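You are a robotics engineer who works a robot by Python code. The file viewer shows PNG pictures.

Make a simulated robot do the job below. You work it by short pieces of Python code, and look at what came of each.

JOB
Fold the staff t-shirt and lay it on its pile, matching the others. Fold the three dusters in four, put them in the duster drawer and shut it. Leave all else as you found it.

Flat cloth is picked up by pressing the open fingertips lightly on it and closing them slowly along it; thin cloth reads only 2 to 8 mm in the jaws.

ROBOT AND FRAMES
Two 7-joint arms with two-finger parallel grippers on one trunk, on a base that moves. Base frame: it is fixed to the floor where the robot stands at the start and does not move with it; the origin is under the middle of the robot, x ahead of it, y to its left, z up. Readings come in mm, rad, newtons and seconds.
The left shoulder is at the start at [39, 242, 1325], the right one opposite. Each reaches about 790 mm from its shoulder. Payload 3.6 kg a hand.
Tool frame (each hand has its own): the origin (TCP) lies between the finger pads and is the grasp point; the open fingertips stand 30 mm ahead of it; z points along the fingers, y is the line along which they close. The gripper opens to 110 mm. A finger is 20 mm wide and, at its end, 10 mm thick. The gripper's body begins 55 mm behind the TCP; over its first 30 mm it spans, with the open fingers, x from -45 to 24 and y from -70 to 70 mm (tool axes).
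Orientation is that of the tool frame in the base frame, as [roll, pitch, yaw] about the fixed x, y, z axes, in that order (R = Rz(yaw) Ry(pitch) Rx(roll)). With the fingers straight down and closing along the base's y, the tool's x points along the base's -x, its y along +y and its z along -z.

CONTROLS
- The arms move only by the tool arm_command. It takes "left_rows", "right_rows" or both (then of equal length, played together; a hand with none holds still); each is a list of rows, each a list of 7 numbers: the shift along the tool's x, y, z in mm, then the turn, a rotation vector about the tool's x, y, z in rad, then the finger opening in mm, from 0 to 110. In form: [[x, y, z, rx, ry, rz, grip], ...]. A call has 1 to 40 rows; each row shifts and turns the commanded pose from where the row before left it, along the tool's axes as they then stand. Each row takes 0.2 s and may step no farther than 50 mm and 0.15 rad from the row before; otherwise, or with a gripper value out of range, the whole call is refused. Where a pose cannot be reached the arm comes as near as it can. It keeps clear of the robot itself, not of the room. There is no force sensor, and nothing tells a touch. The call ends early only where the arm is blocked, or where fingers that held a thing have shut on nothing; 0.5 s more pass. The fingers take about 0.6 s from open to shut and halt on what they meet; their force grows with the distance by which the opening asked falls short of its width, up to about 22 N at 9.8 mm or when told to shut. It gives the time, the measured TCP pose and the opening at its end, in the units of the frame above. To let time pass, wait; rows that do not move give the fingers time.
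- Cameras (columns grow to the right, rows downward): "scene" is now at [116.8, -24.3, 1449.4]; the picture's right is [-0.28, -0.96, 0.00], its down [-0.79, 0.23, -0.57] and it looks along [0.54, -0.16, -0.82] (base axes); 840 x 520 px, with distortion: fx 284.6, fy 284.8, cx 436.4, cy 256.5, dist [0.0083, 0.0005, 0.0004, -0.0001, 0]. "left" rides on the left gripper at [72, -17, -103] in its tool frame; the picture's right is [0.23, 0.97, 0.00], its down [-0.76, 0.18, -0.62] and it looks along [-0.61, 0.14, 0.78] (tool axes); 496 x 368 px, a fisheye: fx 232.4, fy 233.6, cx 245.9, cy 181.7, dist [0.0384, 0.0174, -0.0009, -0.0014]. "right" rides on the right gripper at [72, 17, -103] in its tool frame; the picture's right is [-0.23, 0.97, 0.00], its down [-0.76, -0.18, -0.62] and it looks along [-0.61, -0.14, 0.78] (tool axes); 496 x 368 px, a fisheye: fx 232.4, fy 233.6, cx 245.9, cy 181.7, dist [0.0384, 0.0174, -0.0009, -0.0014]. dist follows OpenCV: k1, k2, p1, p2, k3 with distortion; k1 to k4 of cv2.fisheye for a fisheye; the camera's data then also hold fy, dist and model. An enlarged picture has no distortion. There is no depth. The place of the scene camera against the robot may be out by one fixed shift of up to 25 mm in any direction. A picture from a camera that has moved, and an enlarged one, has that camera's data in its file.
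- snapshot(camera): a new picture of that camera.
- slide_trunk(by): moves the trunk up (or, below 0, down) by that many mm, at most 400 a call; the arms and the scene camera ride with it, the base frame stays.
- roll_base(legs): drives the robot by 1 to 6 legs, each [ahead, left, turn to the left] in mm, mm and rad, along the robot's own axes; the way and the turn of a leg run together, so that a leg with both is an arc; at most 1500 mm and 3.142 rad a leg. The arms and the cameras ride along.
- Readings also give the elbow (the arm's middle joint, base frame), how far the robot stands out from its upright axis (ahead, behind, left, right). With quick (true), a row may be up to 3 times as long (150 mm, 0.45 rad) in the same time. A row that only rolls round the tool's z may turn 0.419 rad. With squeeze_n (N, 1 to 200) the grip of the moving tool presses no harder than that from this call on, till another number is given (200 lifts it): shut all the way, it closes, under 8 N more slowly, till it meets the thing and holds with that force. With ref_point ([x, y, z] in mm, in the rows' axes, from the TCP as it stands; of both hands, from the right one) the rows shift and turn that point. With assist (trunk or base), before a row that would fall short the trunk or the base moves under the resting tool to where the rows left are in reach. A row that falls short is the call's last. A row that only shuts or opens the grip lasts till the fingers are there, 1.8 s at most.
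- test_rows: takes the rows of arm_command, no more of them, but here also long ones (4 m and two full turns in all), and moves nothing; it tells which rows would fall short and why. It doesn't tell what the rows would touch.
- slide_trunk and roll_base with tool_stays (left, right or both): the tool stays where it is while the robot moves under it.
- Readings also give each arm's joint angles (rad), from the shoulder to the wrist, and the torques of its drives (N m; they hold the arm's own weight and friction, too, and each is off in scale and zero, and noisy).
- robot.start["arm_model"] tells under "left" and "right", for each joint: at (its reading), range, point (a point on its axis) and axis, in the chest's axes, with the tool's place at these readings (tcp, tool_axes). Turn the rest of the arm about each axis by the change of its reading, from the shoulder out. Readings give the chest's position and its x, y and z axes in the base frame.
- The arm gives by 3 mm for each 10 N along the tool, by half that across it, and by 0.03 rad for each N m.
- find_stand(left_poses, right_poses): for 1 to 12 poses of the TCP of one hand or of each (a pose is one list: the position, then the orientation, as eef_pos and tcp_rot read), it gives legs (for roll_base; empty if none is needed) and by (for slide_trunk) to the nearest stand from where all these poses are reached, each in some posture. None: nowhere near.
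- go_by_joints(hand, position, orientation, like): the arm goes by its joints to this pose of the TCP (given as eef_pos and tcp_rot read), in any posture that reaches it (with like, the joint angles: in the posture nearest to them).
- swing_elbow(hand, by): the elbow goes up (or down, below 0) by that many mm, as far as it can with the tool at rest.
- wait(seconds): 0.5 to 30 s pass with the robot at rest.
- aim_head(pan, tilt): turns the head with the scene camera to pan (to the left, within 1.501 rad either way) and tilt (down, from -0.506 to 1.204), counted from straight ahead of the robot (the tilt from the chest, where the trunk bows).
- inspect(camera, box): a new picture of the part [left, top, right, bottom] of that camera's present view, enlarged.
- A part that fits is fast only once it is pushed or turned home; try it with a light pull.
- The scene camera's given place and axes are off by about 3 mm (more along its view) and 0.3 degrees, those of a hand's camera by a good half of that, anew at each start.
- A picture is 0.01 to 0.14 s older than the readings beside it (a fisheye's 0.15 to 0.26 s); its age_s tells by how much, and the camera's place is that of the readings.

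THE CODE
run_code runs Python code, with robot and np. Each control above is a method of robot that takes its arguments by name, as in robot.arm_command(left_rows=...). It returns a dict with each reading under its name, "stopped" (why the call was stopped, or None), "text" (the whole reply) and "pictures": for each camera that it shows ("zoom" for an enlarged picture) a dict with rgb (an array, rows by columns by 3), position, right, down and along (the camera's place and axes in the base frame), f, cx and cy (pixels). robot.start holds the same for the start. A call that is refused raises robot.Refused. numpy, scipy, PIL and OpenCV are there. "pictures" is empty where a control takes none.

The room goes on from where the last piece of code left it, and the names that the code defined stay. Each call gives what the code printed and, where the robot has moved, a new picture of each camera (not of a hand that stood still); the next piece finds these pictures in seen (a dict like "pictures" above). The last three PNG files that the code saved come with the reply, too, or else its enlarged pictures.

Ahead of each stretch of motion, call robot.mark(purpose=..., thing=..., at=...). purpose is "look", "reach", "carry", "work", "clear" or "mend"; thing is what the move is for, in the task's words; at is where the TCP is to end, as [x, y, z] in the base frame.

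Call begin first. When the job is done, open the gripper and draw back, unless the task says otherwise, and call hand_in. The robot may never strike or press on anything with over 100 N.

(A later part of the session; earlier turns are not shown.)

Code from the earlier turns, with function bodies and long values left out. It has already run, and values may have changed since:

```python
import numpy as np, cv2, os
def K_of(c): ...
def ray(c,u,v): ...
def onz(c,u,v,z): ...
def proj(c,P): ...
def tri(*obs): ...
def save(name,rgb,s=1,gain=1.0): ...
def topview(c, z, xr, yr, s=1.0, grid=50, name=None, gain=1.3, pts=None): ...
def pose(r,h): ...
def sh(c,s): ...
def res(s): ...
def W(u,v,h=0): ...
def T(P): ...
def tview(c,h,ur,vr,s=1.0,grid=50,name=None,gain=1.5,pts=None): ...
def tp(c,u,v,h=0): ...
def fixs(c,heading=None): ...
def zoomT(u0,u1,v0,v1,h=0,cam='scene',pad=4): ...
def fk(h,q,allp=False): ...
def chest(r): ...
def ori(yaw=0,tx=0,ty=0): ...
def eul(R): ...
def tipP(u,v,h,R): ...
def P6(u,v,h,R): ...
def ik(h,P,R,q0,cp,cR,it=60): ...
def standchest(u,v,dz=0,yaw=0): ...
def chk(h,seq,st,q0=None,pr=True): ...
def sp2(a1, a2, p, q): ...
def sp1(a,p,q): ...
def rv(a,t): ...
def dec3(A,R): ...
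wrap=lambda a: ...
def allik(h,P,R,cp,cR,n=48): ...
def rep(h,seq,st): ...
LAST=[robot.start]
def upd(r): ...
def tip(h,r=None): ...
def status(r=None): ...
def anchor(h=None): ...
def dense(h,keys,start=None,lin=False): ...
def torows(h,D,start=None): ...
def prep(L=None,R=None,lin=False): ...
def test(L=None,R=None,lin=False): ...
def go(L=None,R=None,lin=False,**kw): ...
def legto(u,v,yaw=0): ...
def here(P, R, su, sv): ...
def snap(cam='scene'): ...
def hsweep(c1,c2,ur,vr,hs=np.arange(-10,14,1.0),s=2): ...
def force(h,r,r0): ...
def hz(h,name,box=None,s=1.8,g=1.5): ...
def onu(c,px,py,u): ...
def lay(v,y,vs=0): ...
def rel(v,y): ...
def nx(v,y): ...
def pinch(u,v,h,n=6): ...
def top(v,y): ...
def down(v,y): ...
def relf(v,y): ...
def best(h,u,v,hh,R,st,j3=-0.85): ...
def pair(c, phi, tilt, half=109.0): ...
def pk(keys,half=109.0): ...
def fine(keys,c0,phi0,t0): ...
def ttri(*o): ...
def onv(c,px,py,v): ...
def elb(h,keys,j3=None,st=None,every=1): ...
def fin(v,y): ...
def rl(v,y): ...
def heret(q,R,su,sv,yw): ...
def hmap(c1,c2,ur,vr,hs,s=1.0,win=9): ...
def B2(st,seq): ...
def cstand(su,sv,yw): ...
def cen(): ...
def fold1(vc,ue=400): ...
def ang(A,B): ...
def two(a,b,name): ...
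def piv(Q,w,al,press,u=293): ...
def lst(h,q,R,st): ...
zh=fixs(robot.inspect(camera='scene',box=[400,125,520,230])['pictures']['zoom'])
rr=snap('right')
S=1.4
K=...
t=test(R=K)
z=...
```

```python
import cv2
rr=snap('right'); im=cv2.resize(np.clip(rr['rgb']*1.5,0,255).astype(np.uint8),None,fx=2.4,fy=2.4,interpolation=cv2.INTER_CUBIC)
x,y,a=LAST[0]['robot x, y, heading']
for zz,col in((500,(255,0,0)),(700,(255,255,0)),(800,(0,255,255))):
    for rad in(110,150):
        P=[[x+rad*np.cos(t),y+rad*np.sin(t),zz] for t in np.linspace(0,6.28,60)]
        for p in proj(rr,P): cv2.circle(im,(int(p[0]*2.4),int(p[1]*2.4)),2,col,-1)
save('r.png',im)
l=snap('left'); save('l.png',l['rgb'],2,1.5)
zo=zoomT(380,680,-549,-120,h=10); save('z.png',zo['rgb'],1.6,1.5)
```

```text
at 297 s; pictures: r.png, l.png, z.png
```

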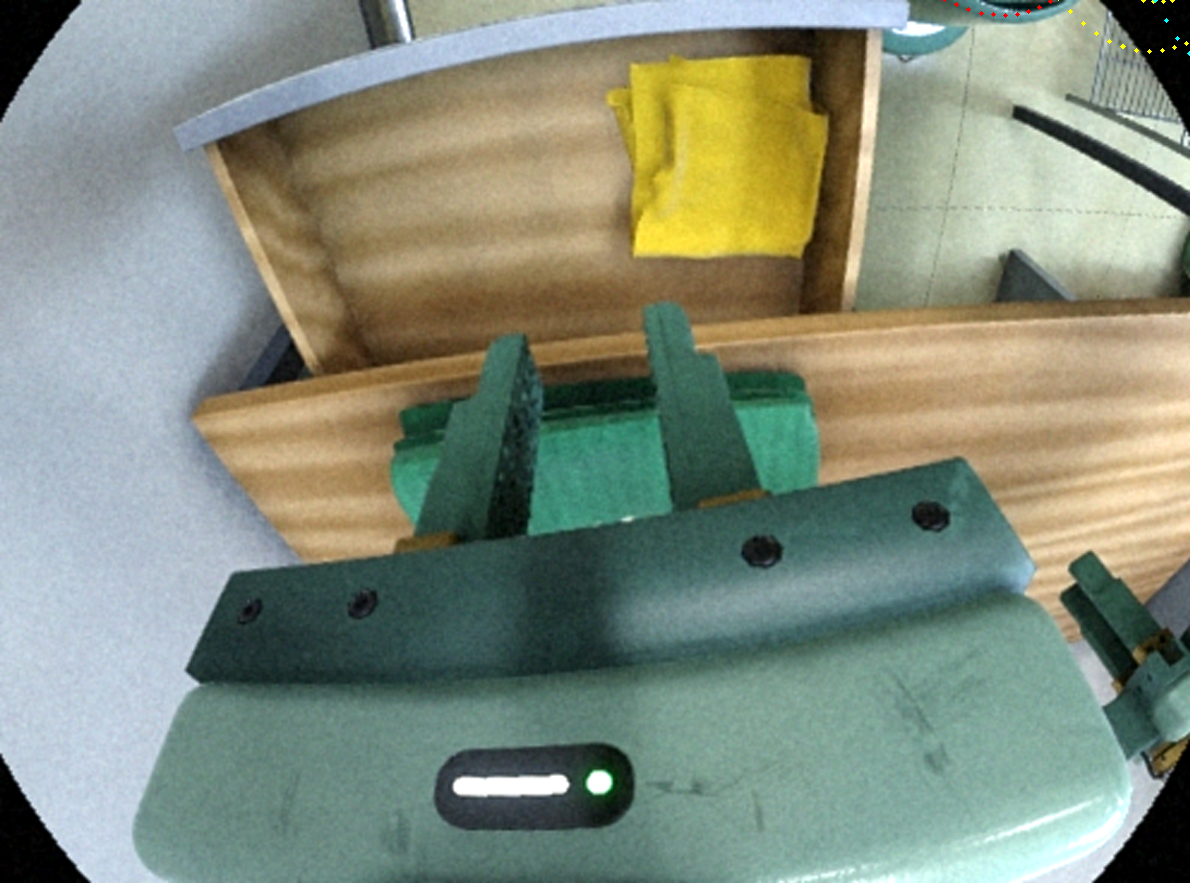

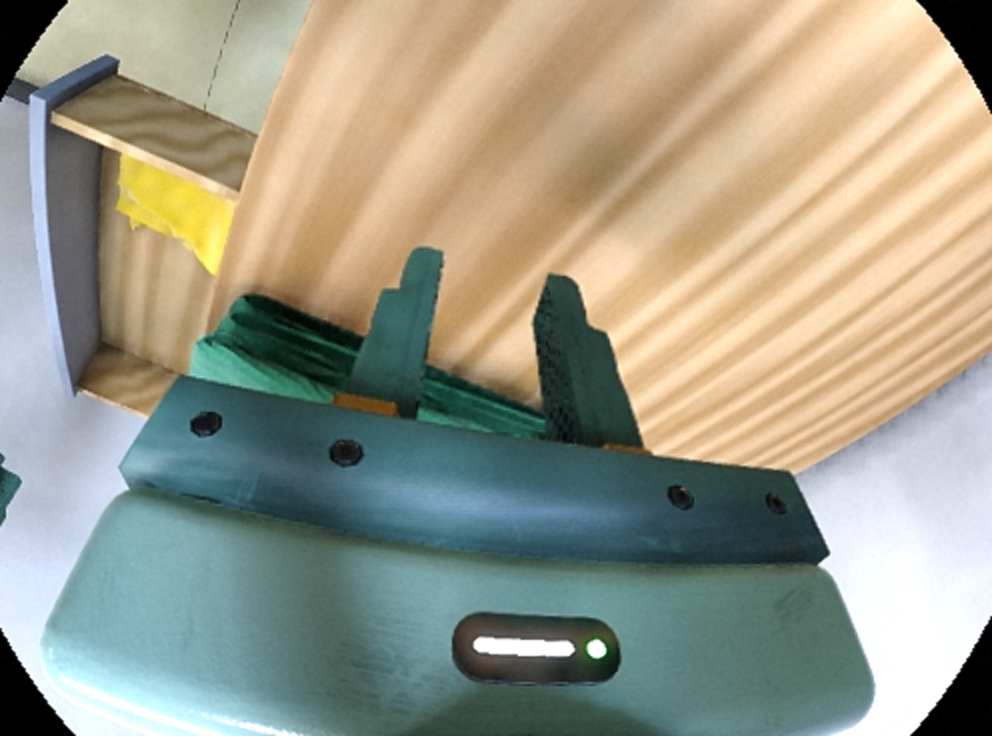

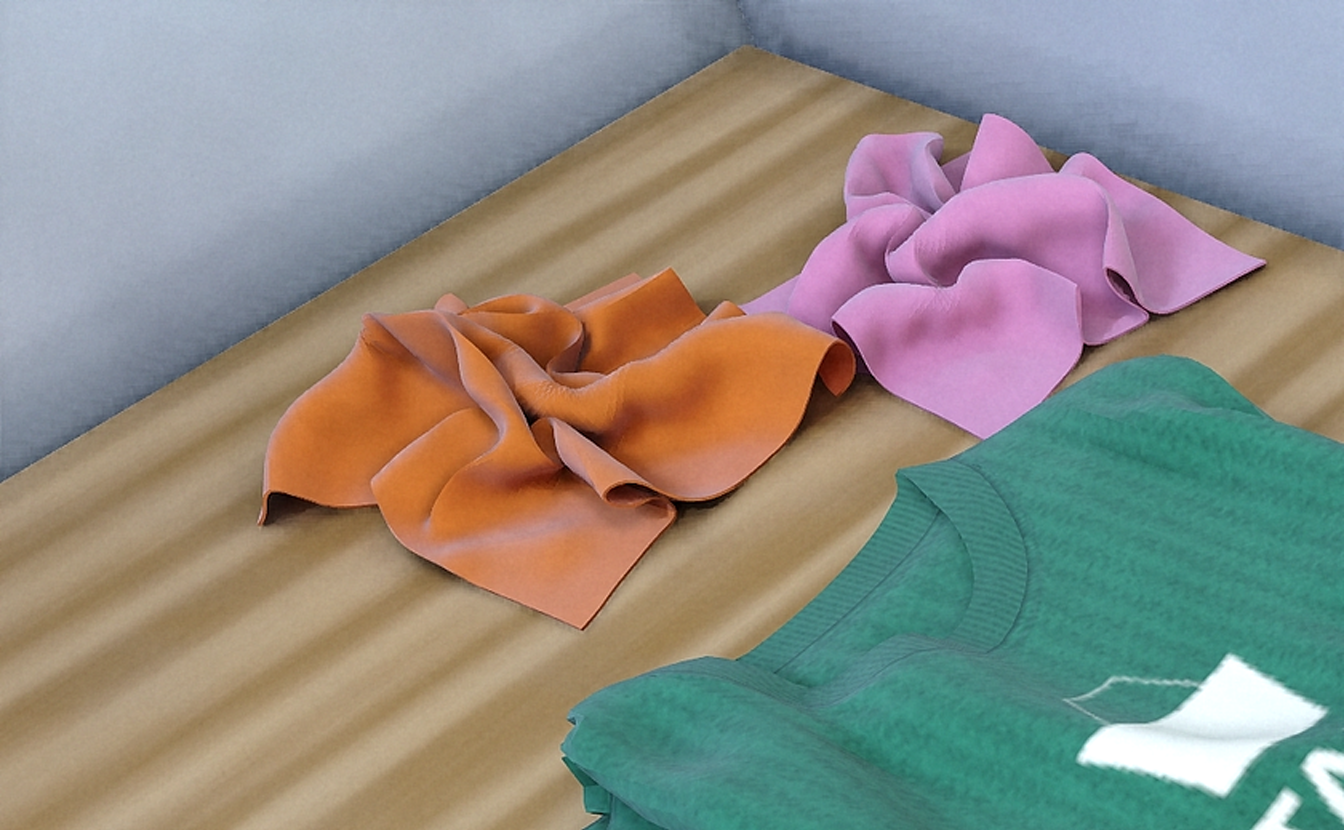

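```python
robot.mark(purpose='reach',thing='orange duster',at=[float(x) for x in tipP(488,-208,0,ori(90,8))])
r=upd(robot.roll_base(legs=[legto(-155,135,4)]));anchor();status(r); print(r['text'].split('\n')[-1])
r=upd(robot.aim_head(pan=-0.2,tilt=0.92))
zo2=zoomT(430,680,-400,-120,h=10); save('z.png',zo2['rgb'],1.5,1.5); tview(zo2,3,(430,680),(-400,-120),3.4,20,'t.png')
```

```text
t 300.2 stopped None base [-160.  143.] 4.2 out [480.0, 320.0, 510.0, 560.0] chest [459.8, 136.7, 1175.9]
  left tip [268.8 328.1 135.5] z [ 0.17 -0.03 -0.98] yaw 60 w 32.6 q [ 1.85  0.78 -1.77  2.16  1.9  -1.61  1.28] el [127. 602. 394.]
  right tip [282.5 -63.5 150.3] z [ 0.07  0.06 -1.  ] yaw 134 w 30.8 q [ 1.6   1.03 -1.42  2.18  2.1  -1.9   1.06] el [ 138. -334.  351.]
head pan, tilt: [-0.449, 1.0]
at 301 s; pictures: scene, right, left, z.png, t.png
```

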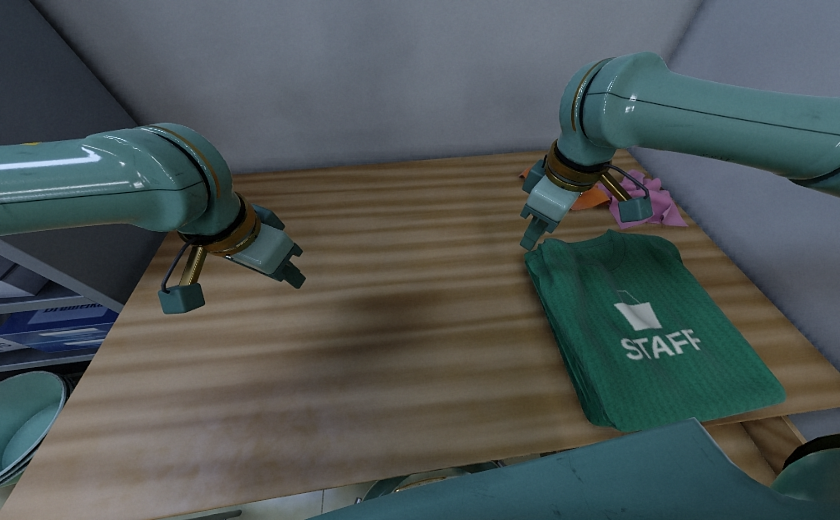

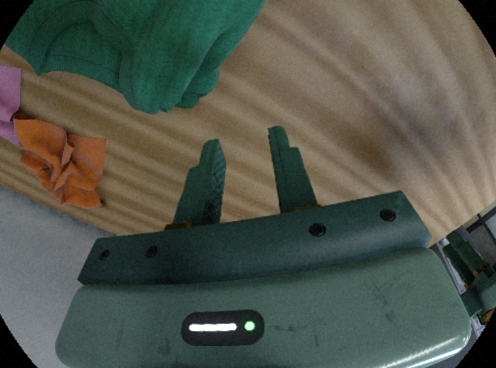

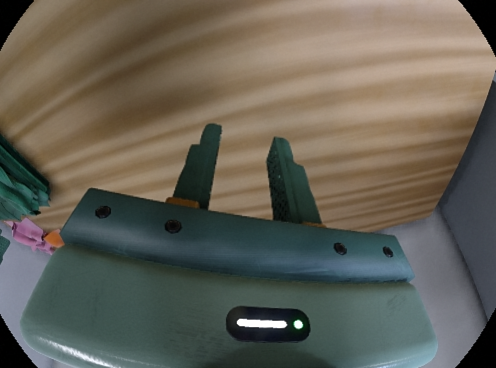

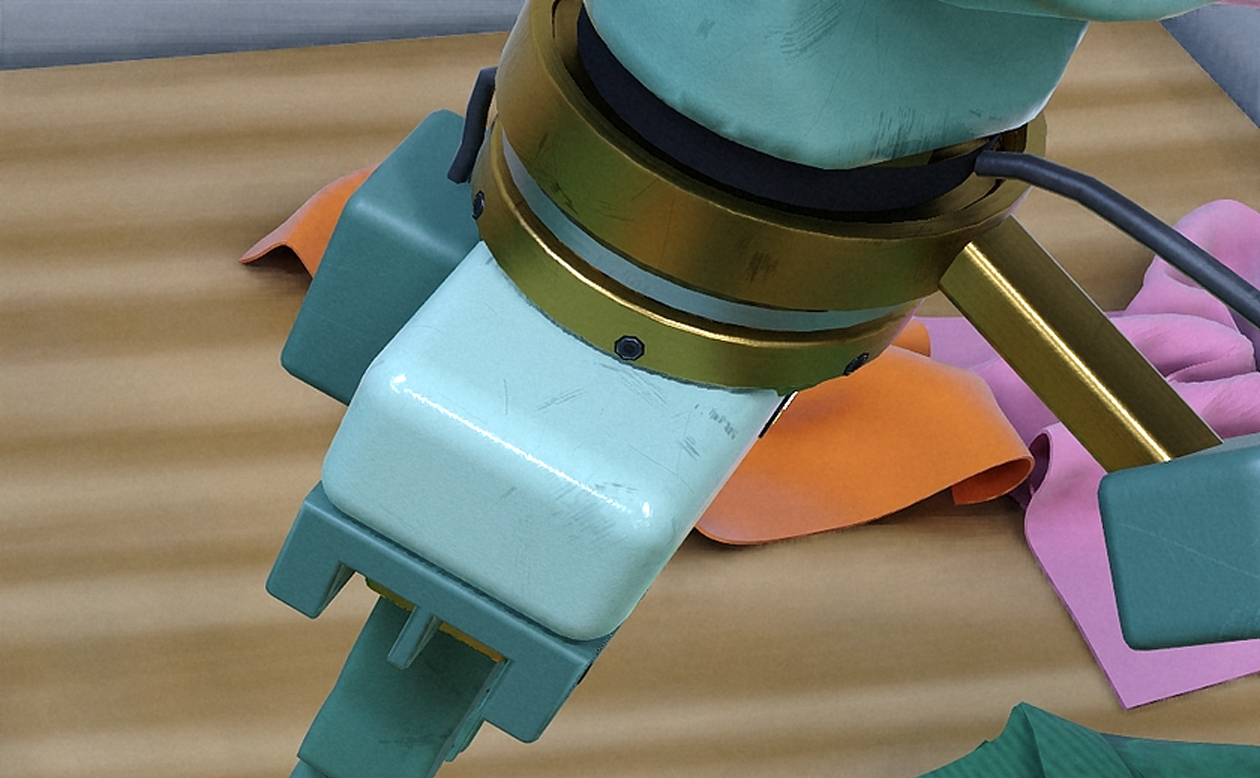

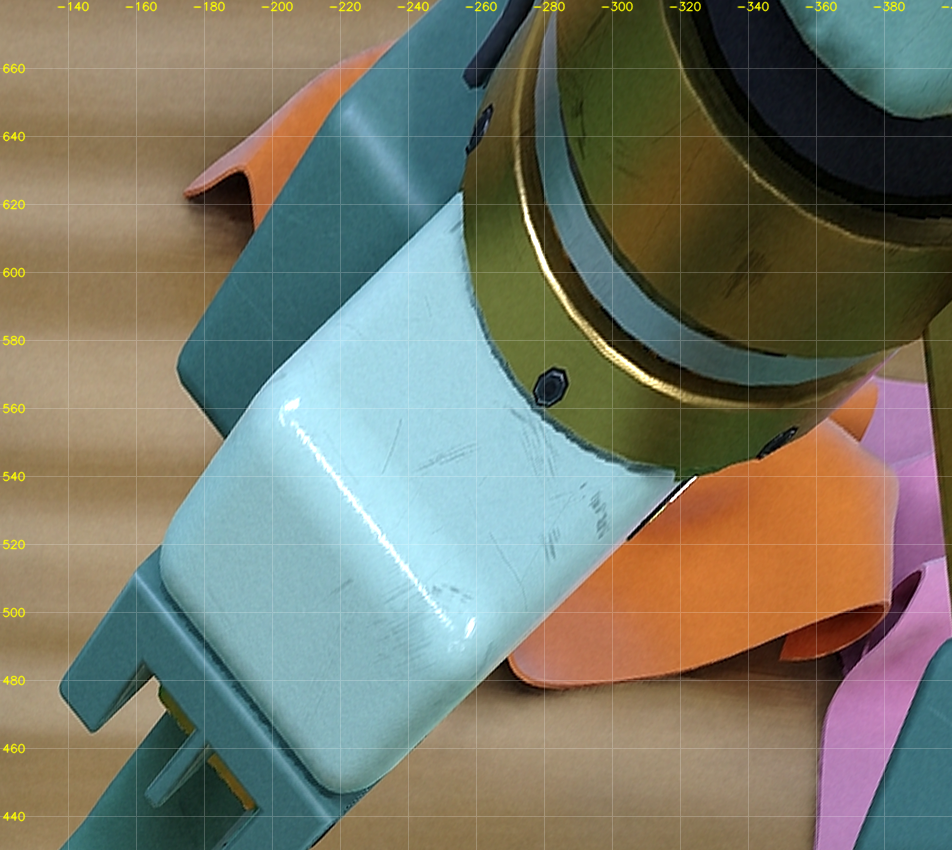

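```python
zr=hz('right','zr.png',[5,105,120,220],1.8,1.7)
tview(zr,2,(430,680),(-400,-120),3,20,'tr.png',gain=1.7); tview(zo,2,(430,680),(-400,-120),3,20,'ts.png'); two('tr.png','ts.png','a.png'); save('zr.png',zr['rgb'],1.8,1.7); two('tr.png','ts.png','a.png')
```

```text
at 301 s; pictures: ts.png, zr.png, a.png
```

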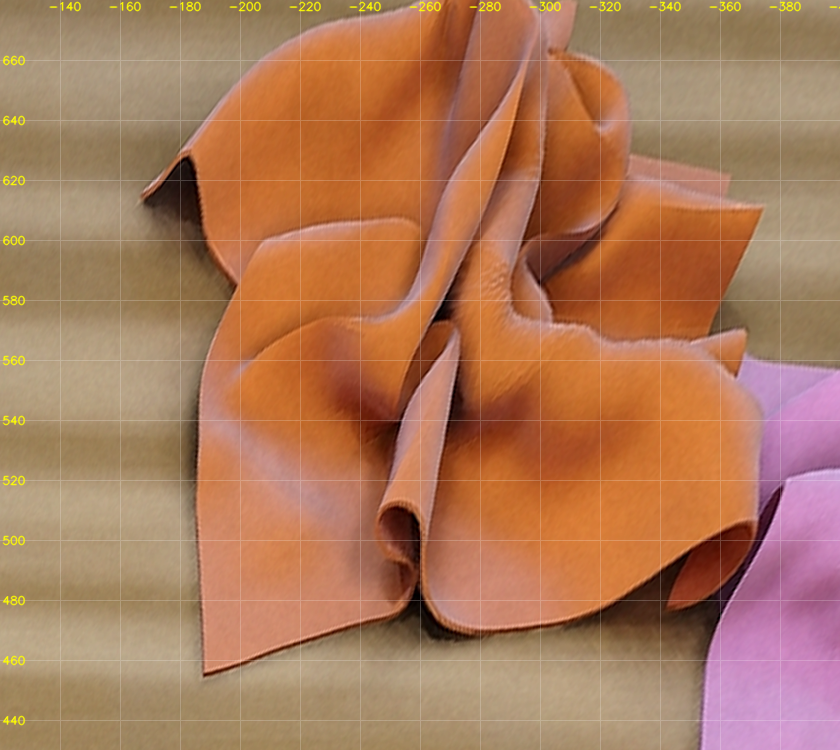

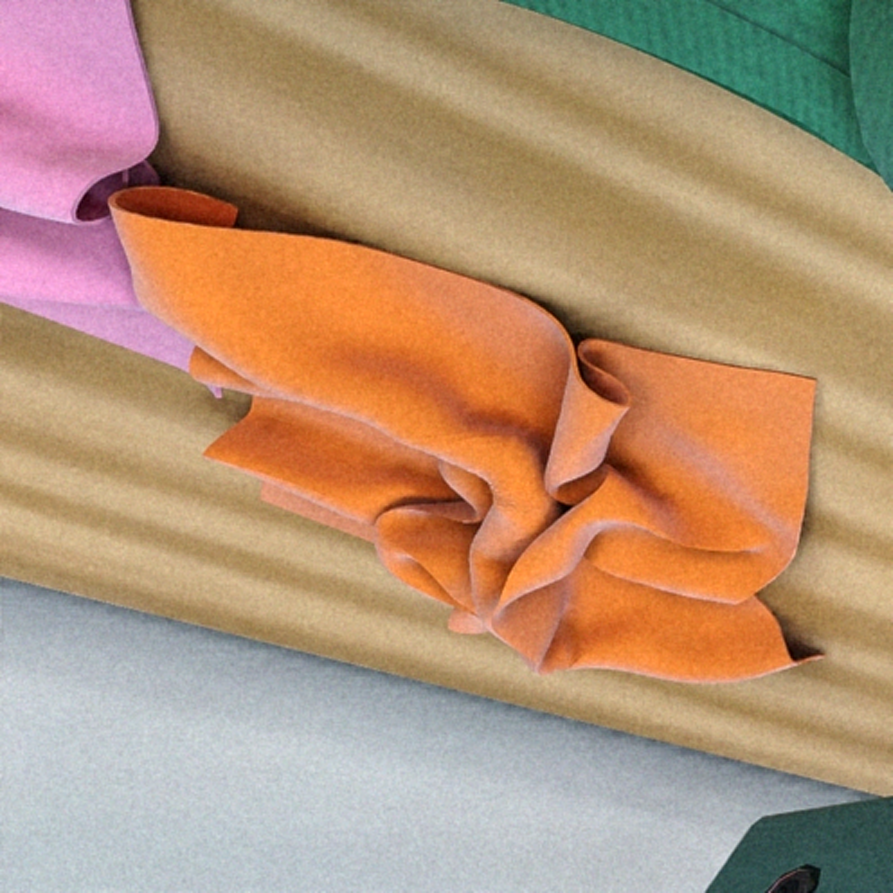

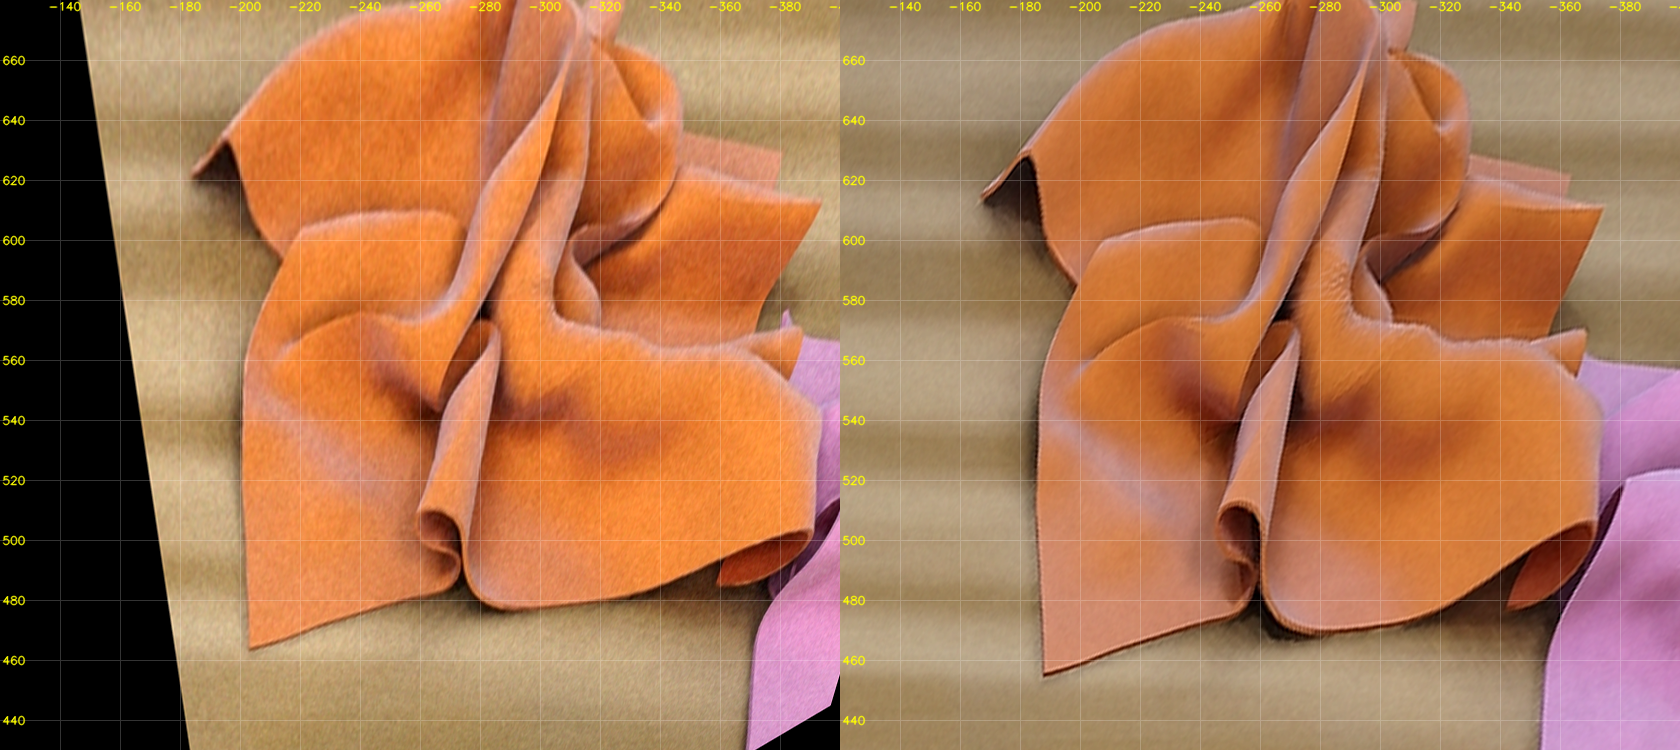

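```python
Ro=ori(91,8)
K=[(4,(410,-150,135),ori(112,7),30),(5,(487,-211,32),Ro,30)]
t=test(R=K); print(elb('right',K,every=3))
if 'every row' in t['text']:
    r=go(R=K)
    zr=hz('right','zr.png',[130,40,370,240],1.8,1.6); tview(zr,2,(440,540),(-260,-160),6,10,'t.png')
```

```text
9 rows: every row is in reach
[[ 137. -335.  349.]
 [ 151. -323.  345.]
 [ 169. -301.  322.]
 [ 180. -280.  300.]]
t 303.6 stopped None base [-160.  143.] 4.2 out [650.0, 320.0, 510.0, 510.0] chest [460.2, 137.1, 1175.8]
  left tip [269.1 328.3 135.4] z [ 0.17 -0.03 -0.98] yaw 60 w 32.6 q [ 1.85  0.78 -1.77  2.16  1.9  -1.61  1.28] el [127. 602. 394.]
  right tip [ 487.4 -210.6   31.8] z [ 0.14  0.   -0.99] yaw 91 w 30.8 q [ 1.38  0.79 -1.35  1.07  1.78 -1.55  0.79] el [ 179. -280.  296.]
  err right [ 0.5  0.3 -0.2] tq [11.03, 4.15, 5.3, 1.83, -0.17, 0.2, 0.0]
at 304 s; pictures: scene, right, zr.png, t.png
```

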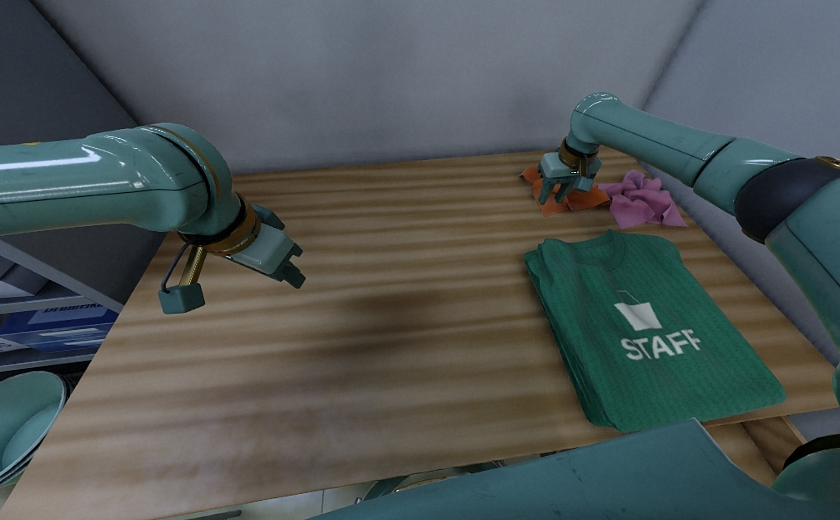

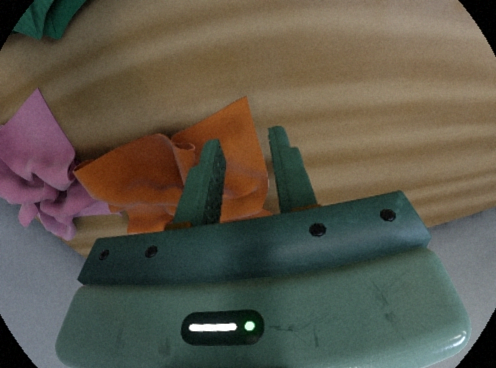

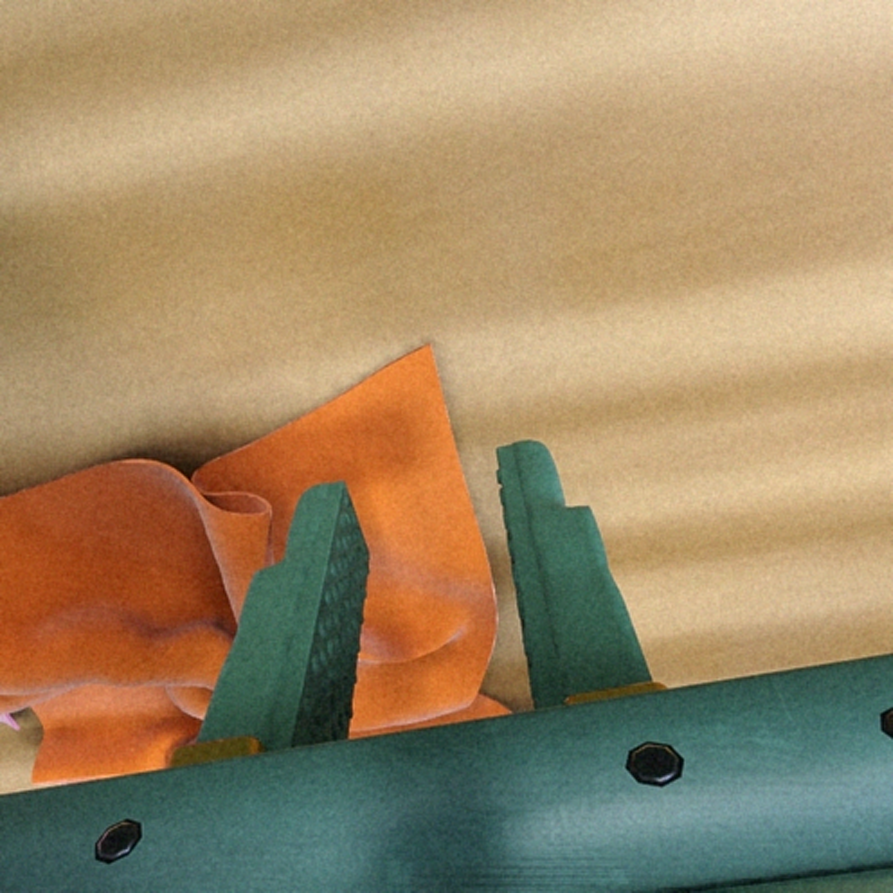

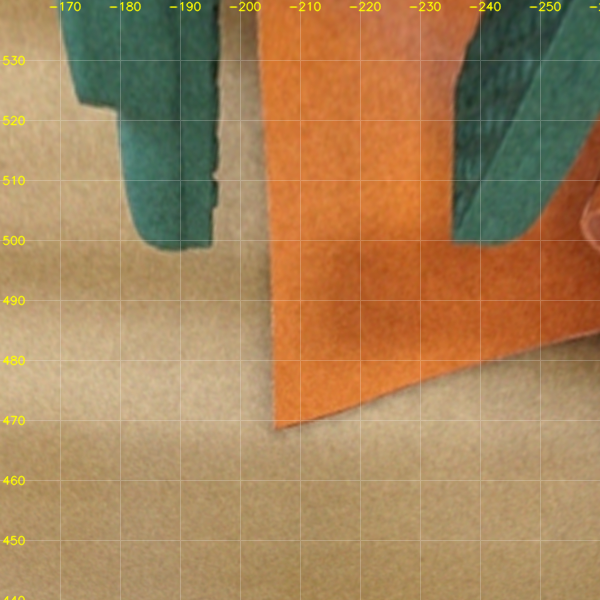

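```python
r0=LAST[0]; Ro=ori(91,5)
r=go(R=[(2,(494,-214,8),Ro,30),(2,(494,-214,-5),None,30)],lin=True); print(force('right',r,r0))
e=tip('right')[2]+5
if e>1.0:
    hh=tip('right')[2]-2.5
    r=go(R=[(2,(494,-214,hh),None,12),(1,None,None,0)],lin=True)
    zr=hz('right','zr.png')
```

```text
t 304.6 stopped None base [-160.  143.] 4.2 out [660.0, 320.0, 510.0, 480.0] chest [459.6, 137.3, 1176.2]
  left tip [268.7 328.4 135.5] z [ 0.17 -0.03 -0.98] yaw 60 w 32.6 q [ 1.85  0.78 -1.78  2.16  1.9  -1.61  1.28] el [127. 602. 394.]
  right tip [ 494.5 -213.4   -2.5] z [ 0.09 -0.   -1.  ] yaw 91 w 30.8 q [ 1.35  0.67 -1.33  0.84  1.78 -1.52  0.66] el [ 195. -249.  280.]
  err right [0.3 0.7 2.5] tq [9.56, 2.1, 3.21, 1.03, 0.18, 0.19, 0.05]
[ 0.3 -1.6  4. ]
t 310.6 stopped None base [-160.  143.] 4.2 out [660.0, 320.0, 510.0, 480.0] chest [459.7, 137.3, 1176.1]
  left tip [268.7 328.5 135.5] z [ 0.17 -0.03 -0.98] yaw 60 w 32.6 q [ 1.85  0.78 -1.78  2.16  1.9  -1.61  1.28] el [127. 602. 394.]
  right tip [ 494.3 -212.8   -2.6] z [ 0.09 -0.   -1.  ] yaw 91 w 2.8 q [ 1.35  0.68 -1.33  0.84  1.78 -1.52  0.66] el [ 194. -250.  280.]
  err right [0.2 1.3 2.4] tq [9.62, 3.57, 3.19, 0.82, -0.09, -0.03, 0.04]
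at 311 s; pictures: scene, right, zr.png
```

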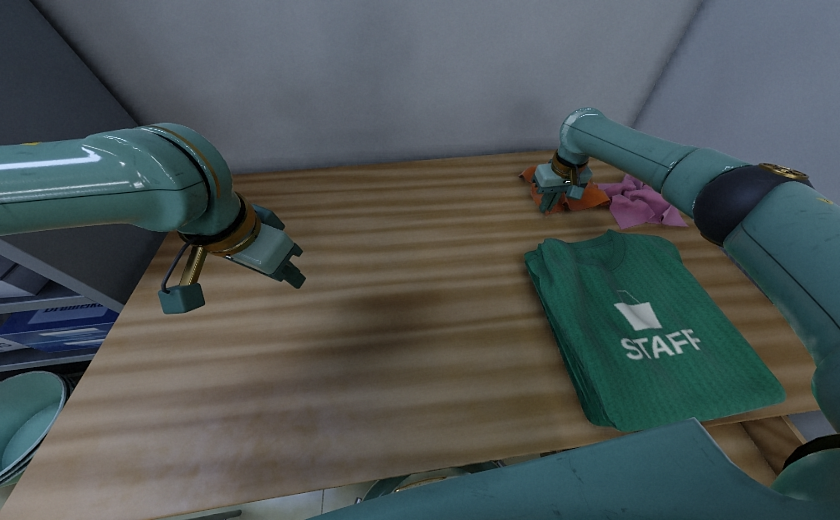

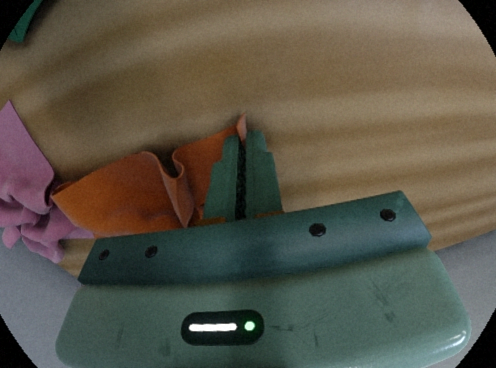

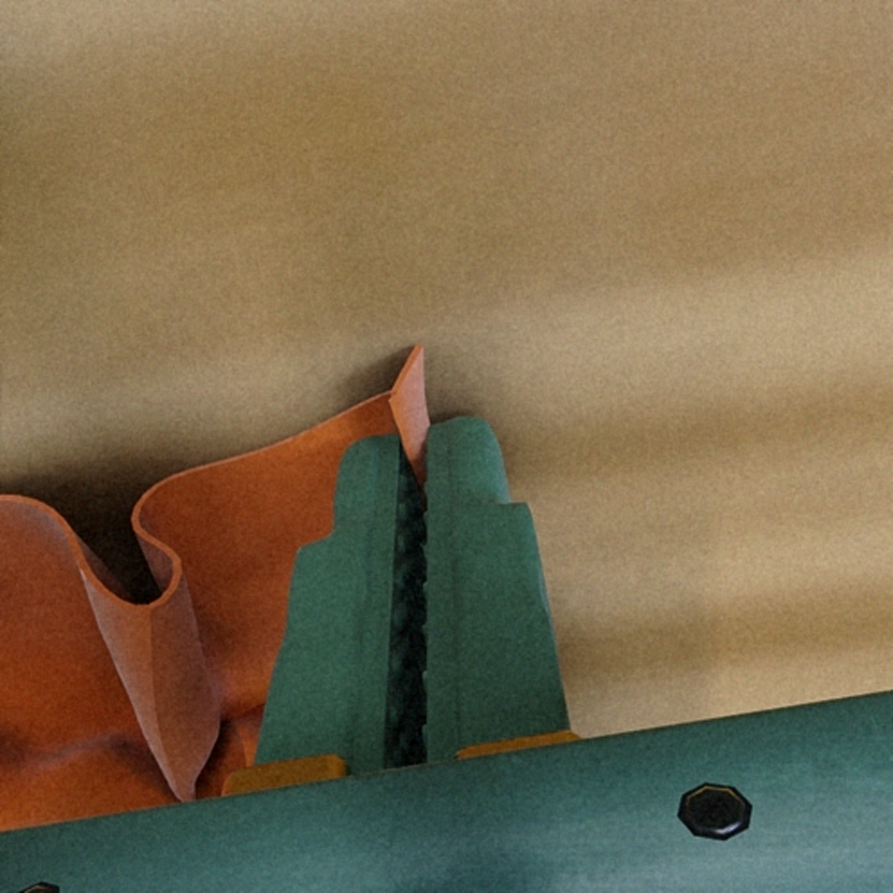

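```python
K=[(2,(494,-195,14),ori(95,5),None),(4,(485,-50,18),ori(118,5),None),(4,(430,70,18),ori(142,4),None),(5,(290,105,16),ori(160,2),None)]
t=test(R=K)
if 'every row' in t['text']:
    robot.mark(purpose='carry',thing='orange duster',at=[float(x) for x in tipP(290,105,16,ori(160,2))])
    r=go(R=K)
    z=zoomT(260,560,-60,300,h=5); save('z.png',z['rgb'],1.4,1.5); tview(z,3,(260,540),(-60,300),2.8,20,'t.png')
```

```text
15 rows: every row is in reach
t 314.1 stopped None base [-160.  143.] 4.2 out [500.0, 320.0, 510.0, 400.0] chest [460.4, 137.1, 1175.8]
  left tip [269.2 328.5 135.2] z [ 0.17 -0.03 -0.98] yaw 60 w 32.6 q [ 1.85  0.78 -1.77  2.16  1.9  -1.61  1.28] el [127. 602. 394.]
  right tip [290.5 105.1  15.3] z [ 0.03  0.   -1.  ] yaw 160 w 2.8 q [ 1.39  0.43 -1.59  1.79  1.75 -1.78  0.8 ] el [ 222. -177.  271.]
  err right [ 0.5  0.1 -0.7] tq [10.22, -0.4, 5.85, 2.26, -0.01, -0.07, 0.0]
at 314 s; pictures: scene, right, z.png, t.png
```

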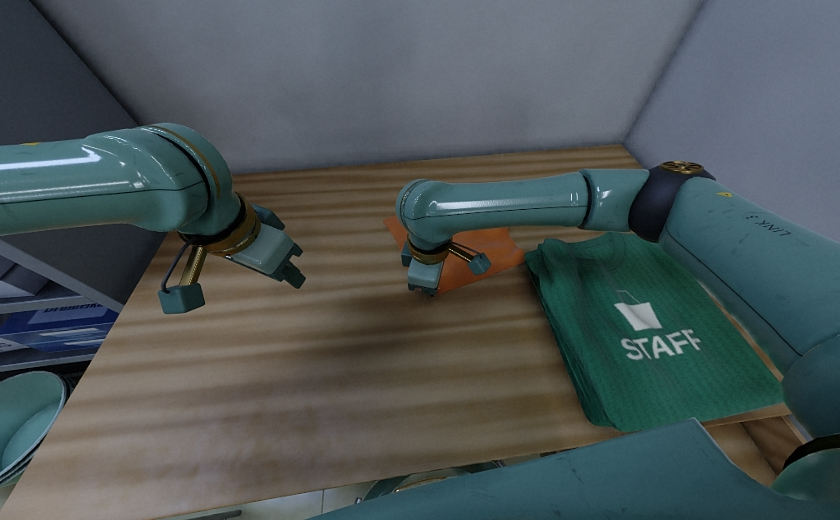

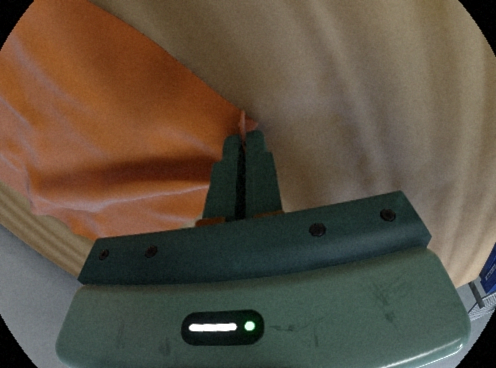

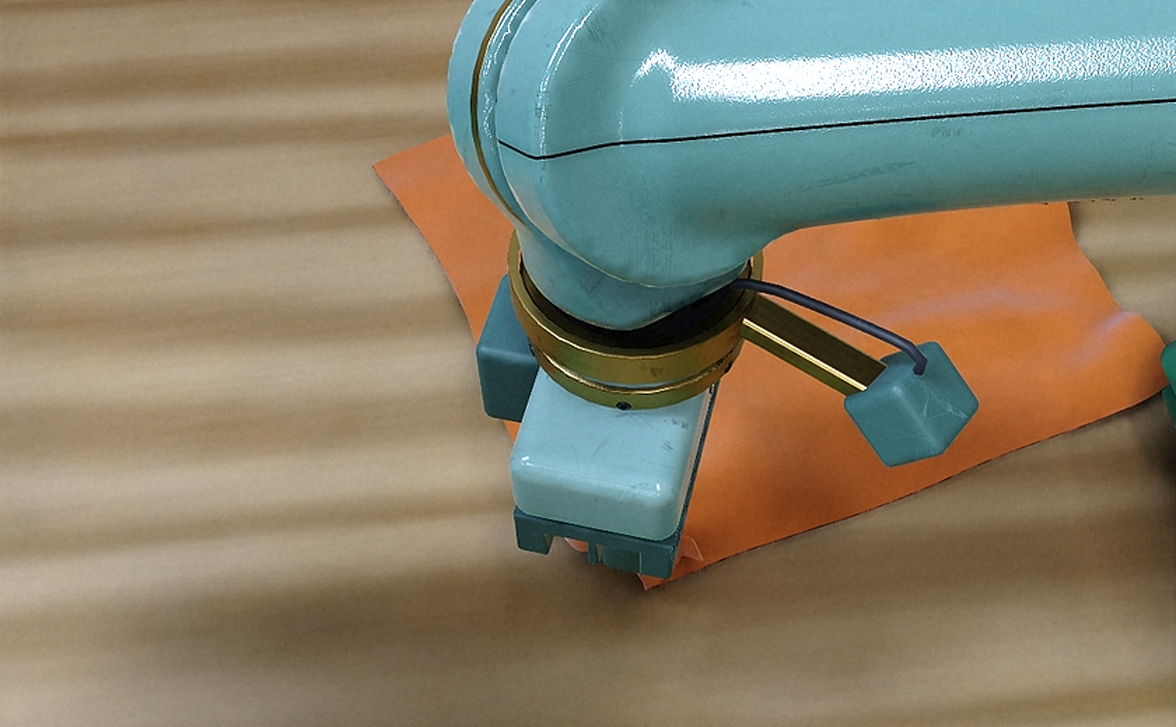

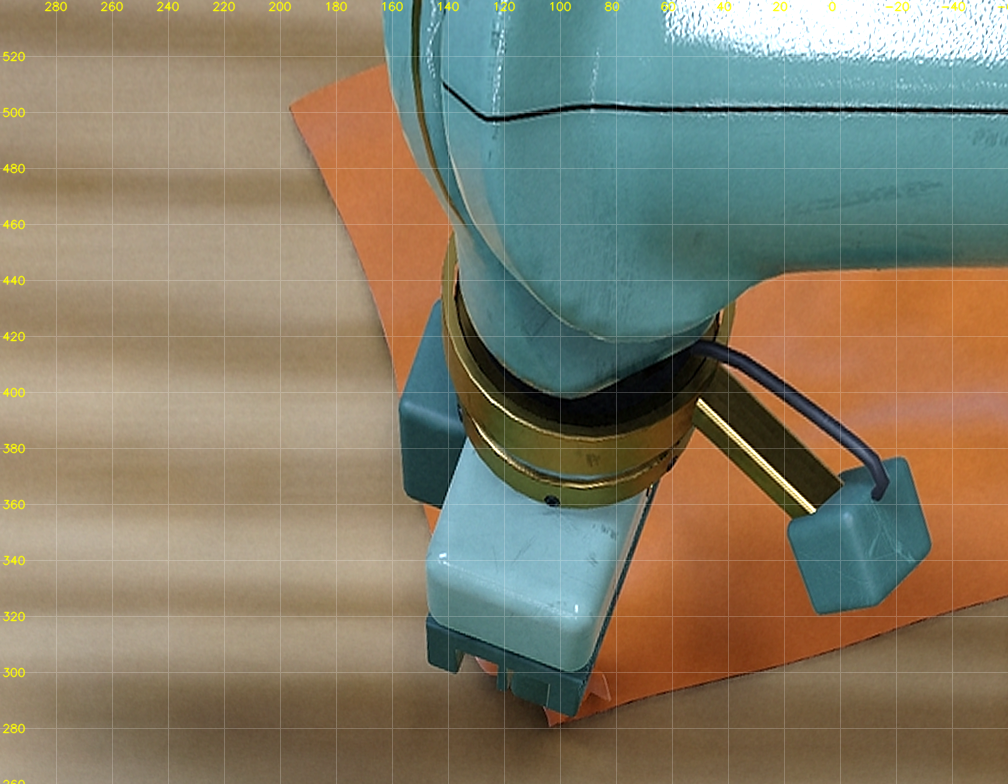

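```python
KR=[(2,(262,120,16),ori(148,1),None),(5,(170,170,14),ori(116,0),None)]
KL=[(3,(300,345,130),ori(38,8),32),(7,(385,315,105),ori(-20,2),30)]
t=test(L=KL,R=KR)
if 'every row' in t['text']:
    robot.mark(purpose='reach',thing='orange duster',at=[float(x) for x in tipP(365,245,0,ori(-68,0))])
    r=go(L=KL,R=KR)
    zl=hz('left','zl.png',[60,20,440,240],1.8,1.5); l=snap('left'); tview(l,2,(300,440),(180,320),5,10,'t.png')
```

```text
10 rows: every row is in reach
t 316.5 stopped None base [-160.  143.] 4.2 out [610.0, 320.0, 420.0, 340.0] chest [460.1, 137.4, 1176.0]
  left tip [385.2 315.8 104.5] z [ 0.03 -0.   -1.  ] yaw -20 w 29.6 q [ 1.63  0.48 -1.57  1.47  2.03 -1.8  -0.44] el [179. 527. 343.]
  right tip [170.1 170.8  13.5] z [ 0.  0. -1.] yaw 116 w 2.8 q [ 1.43  0.21 -1.75  1.98  1.74 -1.77  1.98] el [ 234. -110.  273.]
  err left [ 0.2  0.9 -0.5] tq [17.86, -0.04, 5.13, 0.56, -0.17, 0.2, 0.04]
  err right [-0.   0.6 -0.5] tq [8.33, -1.32, 5.58, 2.8, -0.06, 0.11, 0.0]
at 317 s; pictures: scene, right, left, zl.png, t.png
```

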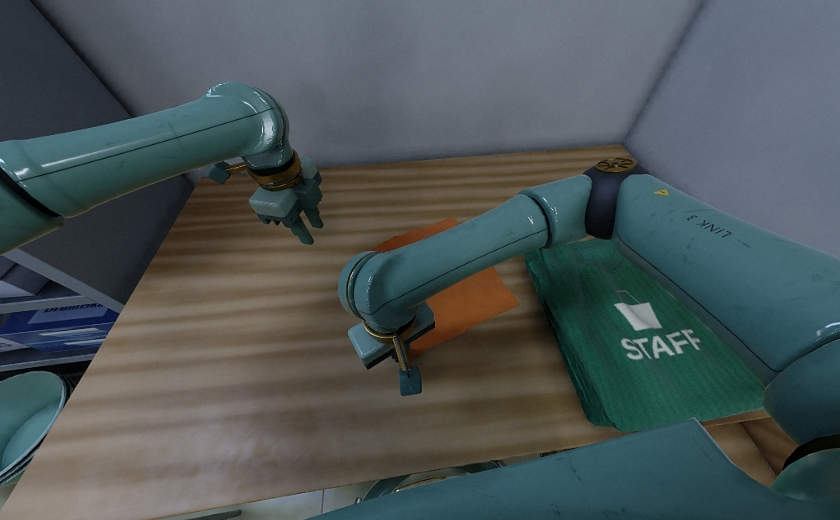

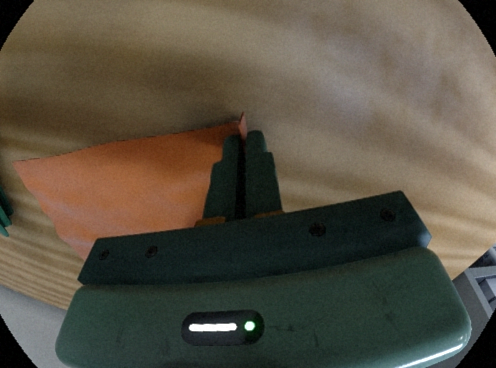

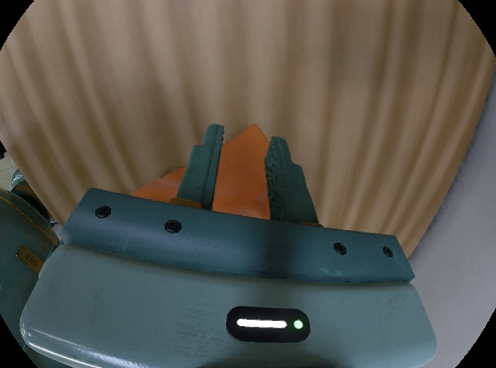

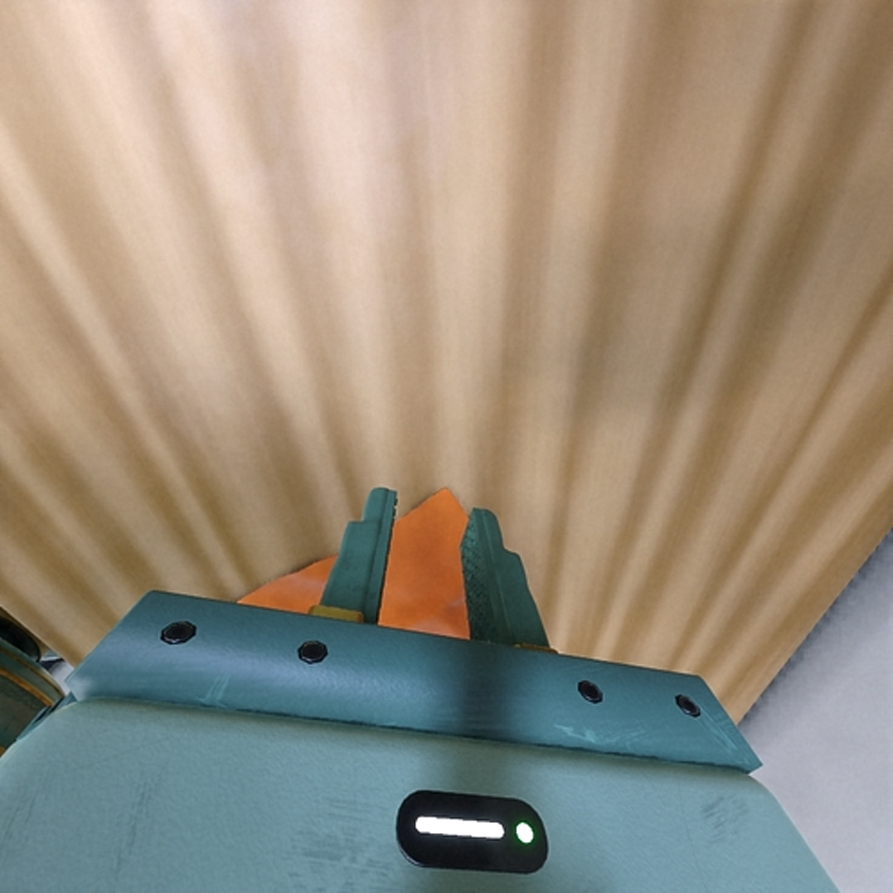

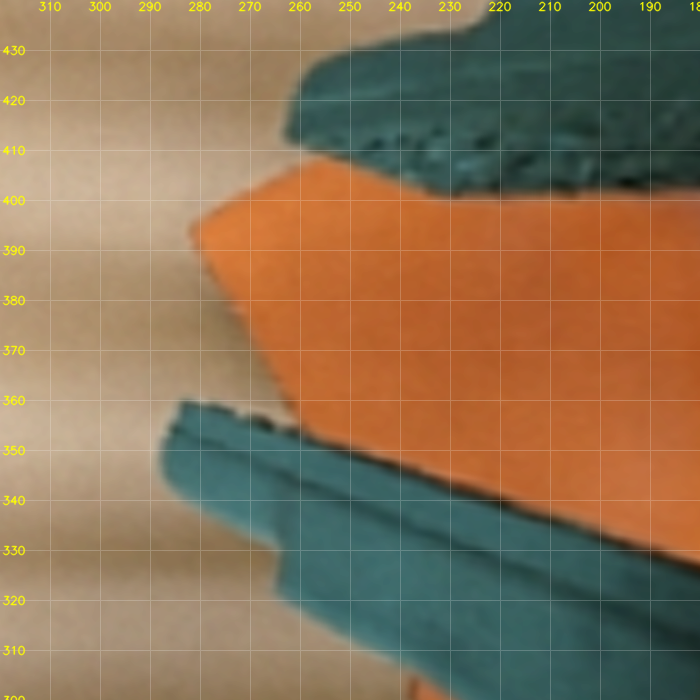

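```python
Rl=ori(-61,0)
r=go(L=[(5,(377,261.5,28),Rl,30)])
zl=hz('left','zl.png',[130,40,370,240],1.8,1.5); tview(zl,2,(330,420),(220,310),7,10,'t.png')
```

```text
t 318.0 stopped None base [-160.  143.] 4.2 out [630.0, 320.0, 380.0, 340.0] chest [460.2, 137.1, 1176.1]
  left tip [376.6 261.6  27.7] z [-0. -0. -1.] yaw -61 w 29.6 q [ 1.44  0.32 -1.52  1.34  1.86 -1.77 -1.14] el [187. 478. 285.]
  right tip [170.2 170.7  13.5] z [ 0.  0. -1.] yaw 116 w 2.8 q [ 1.43  0.21 -1.75  1.98  1.74 -1.77  1.98] el [ 234. -110.  273.]
  err left [-0.3  0.2 -0.3] tq [18.52, -0.4, 4.69, 1.66, -0.16, 0.2, 0.05]
at 318 s; pictures: scene, left, zl.png, t.png
```

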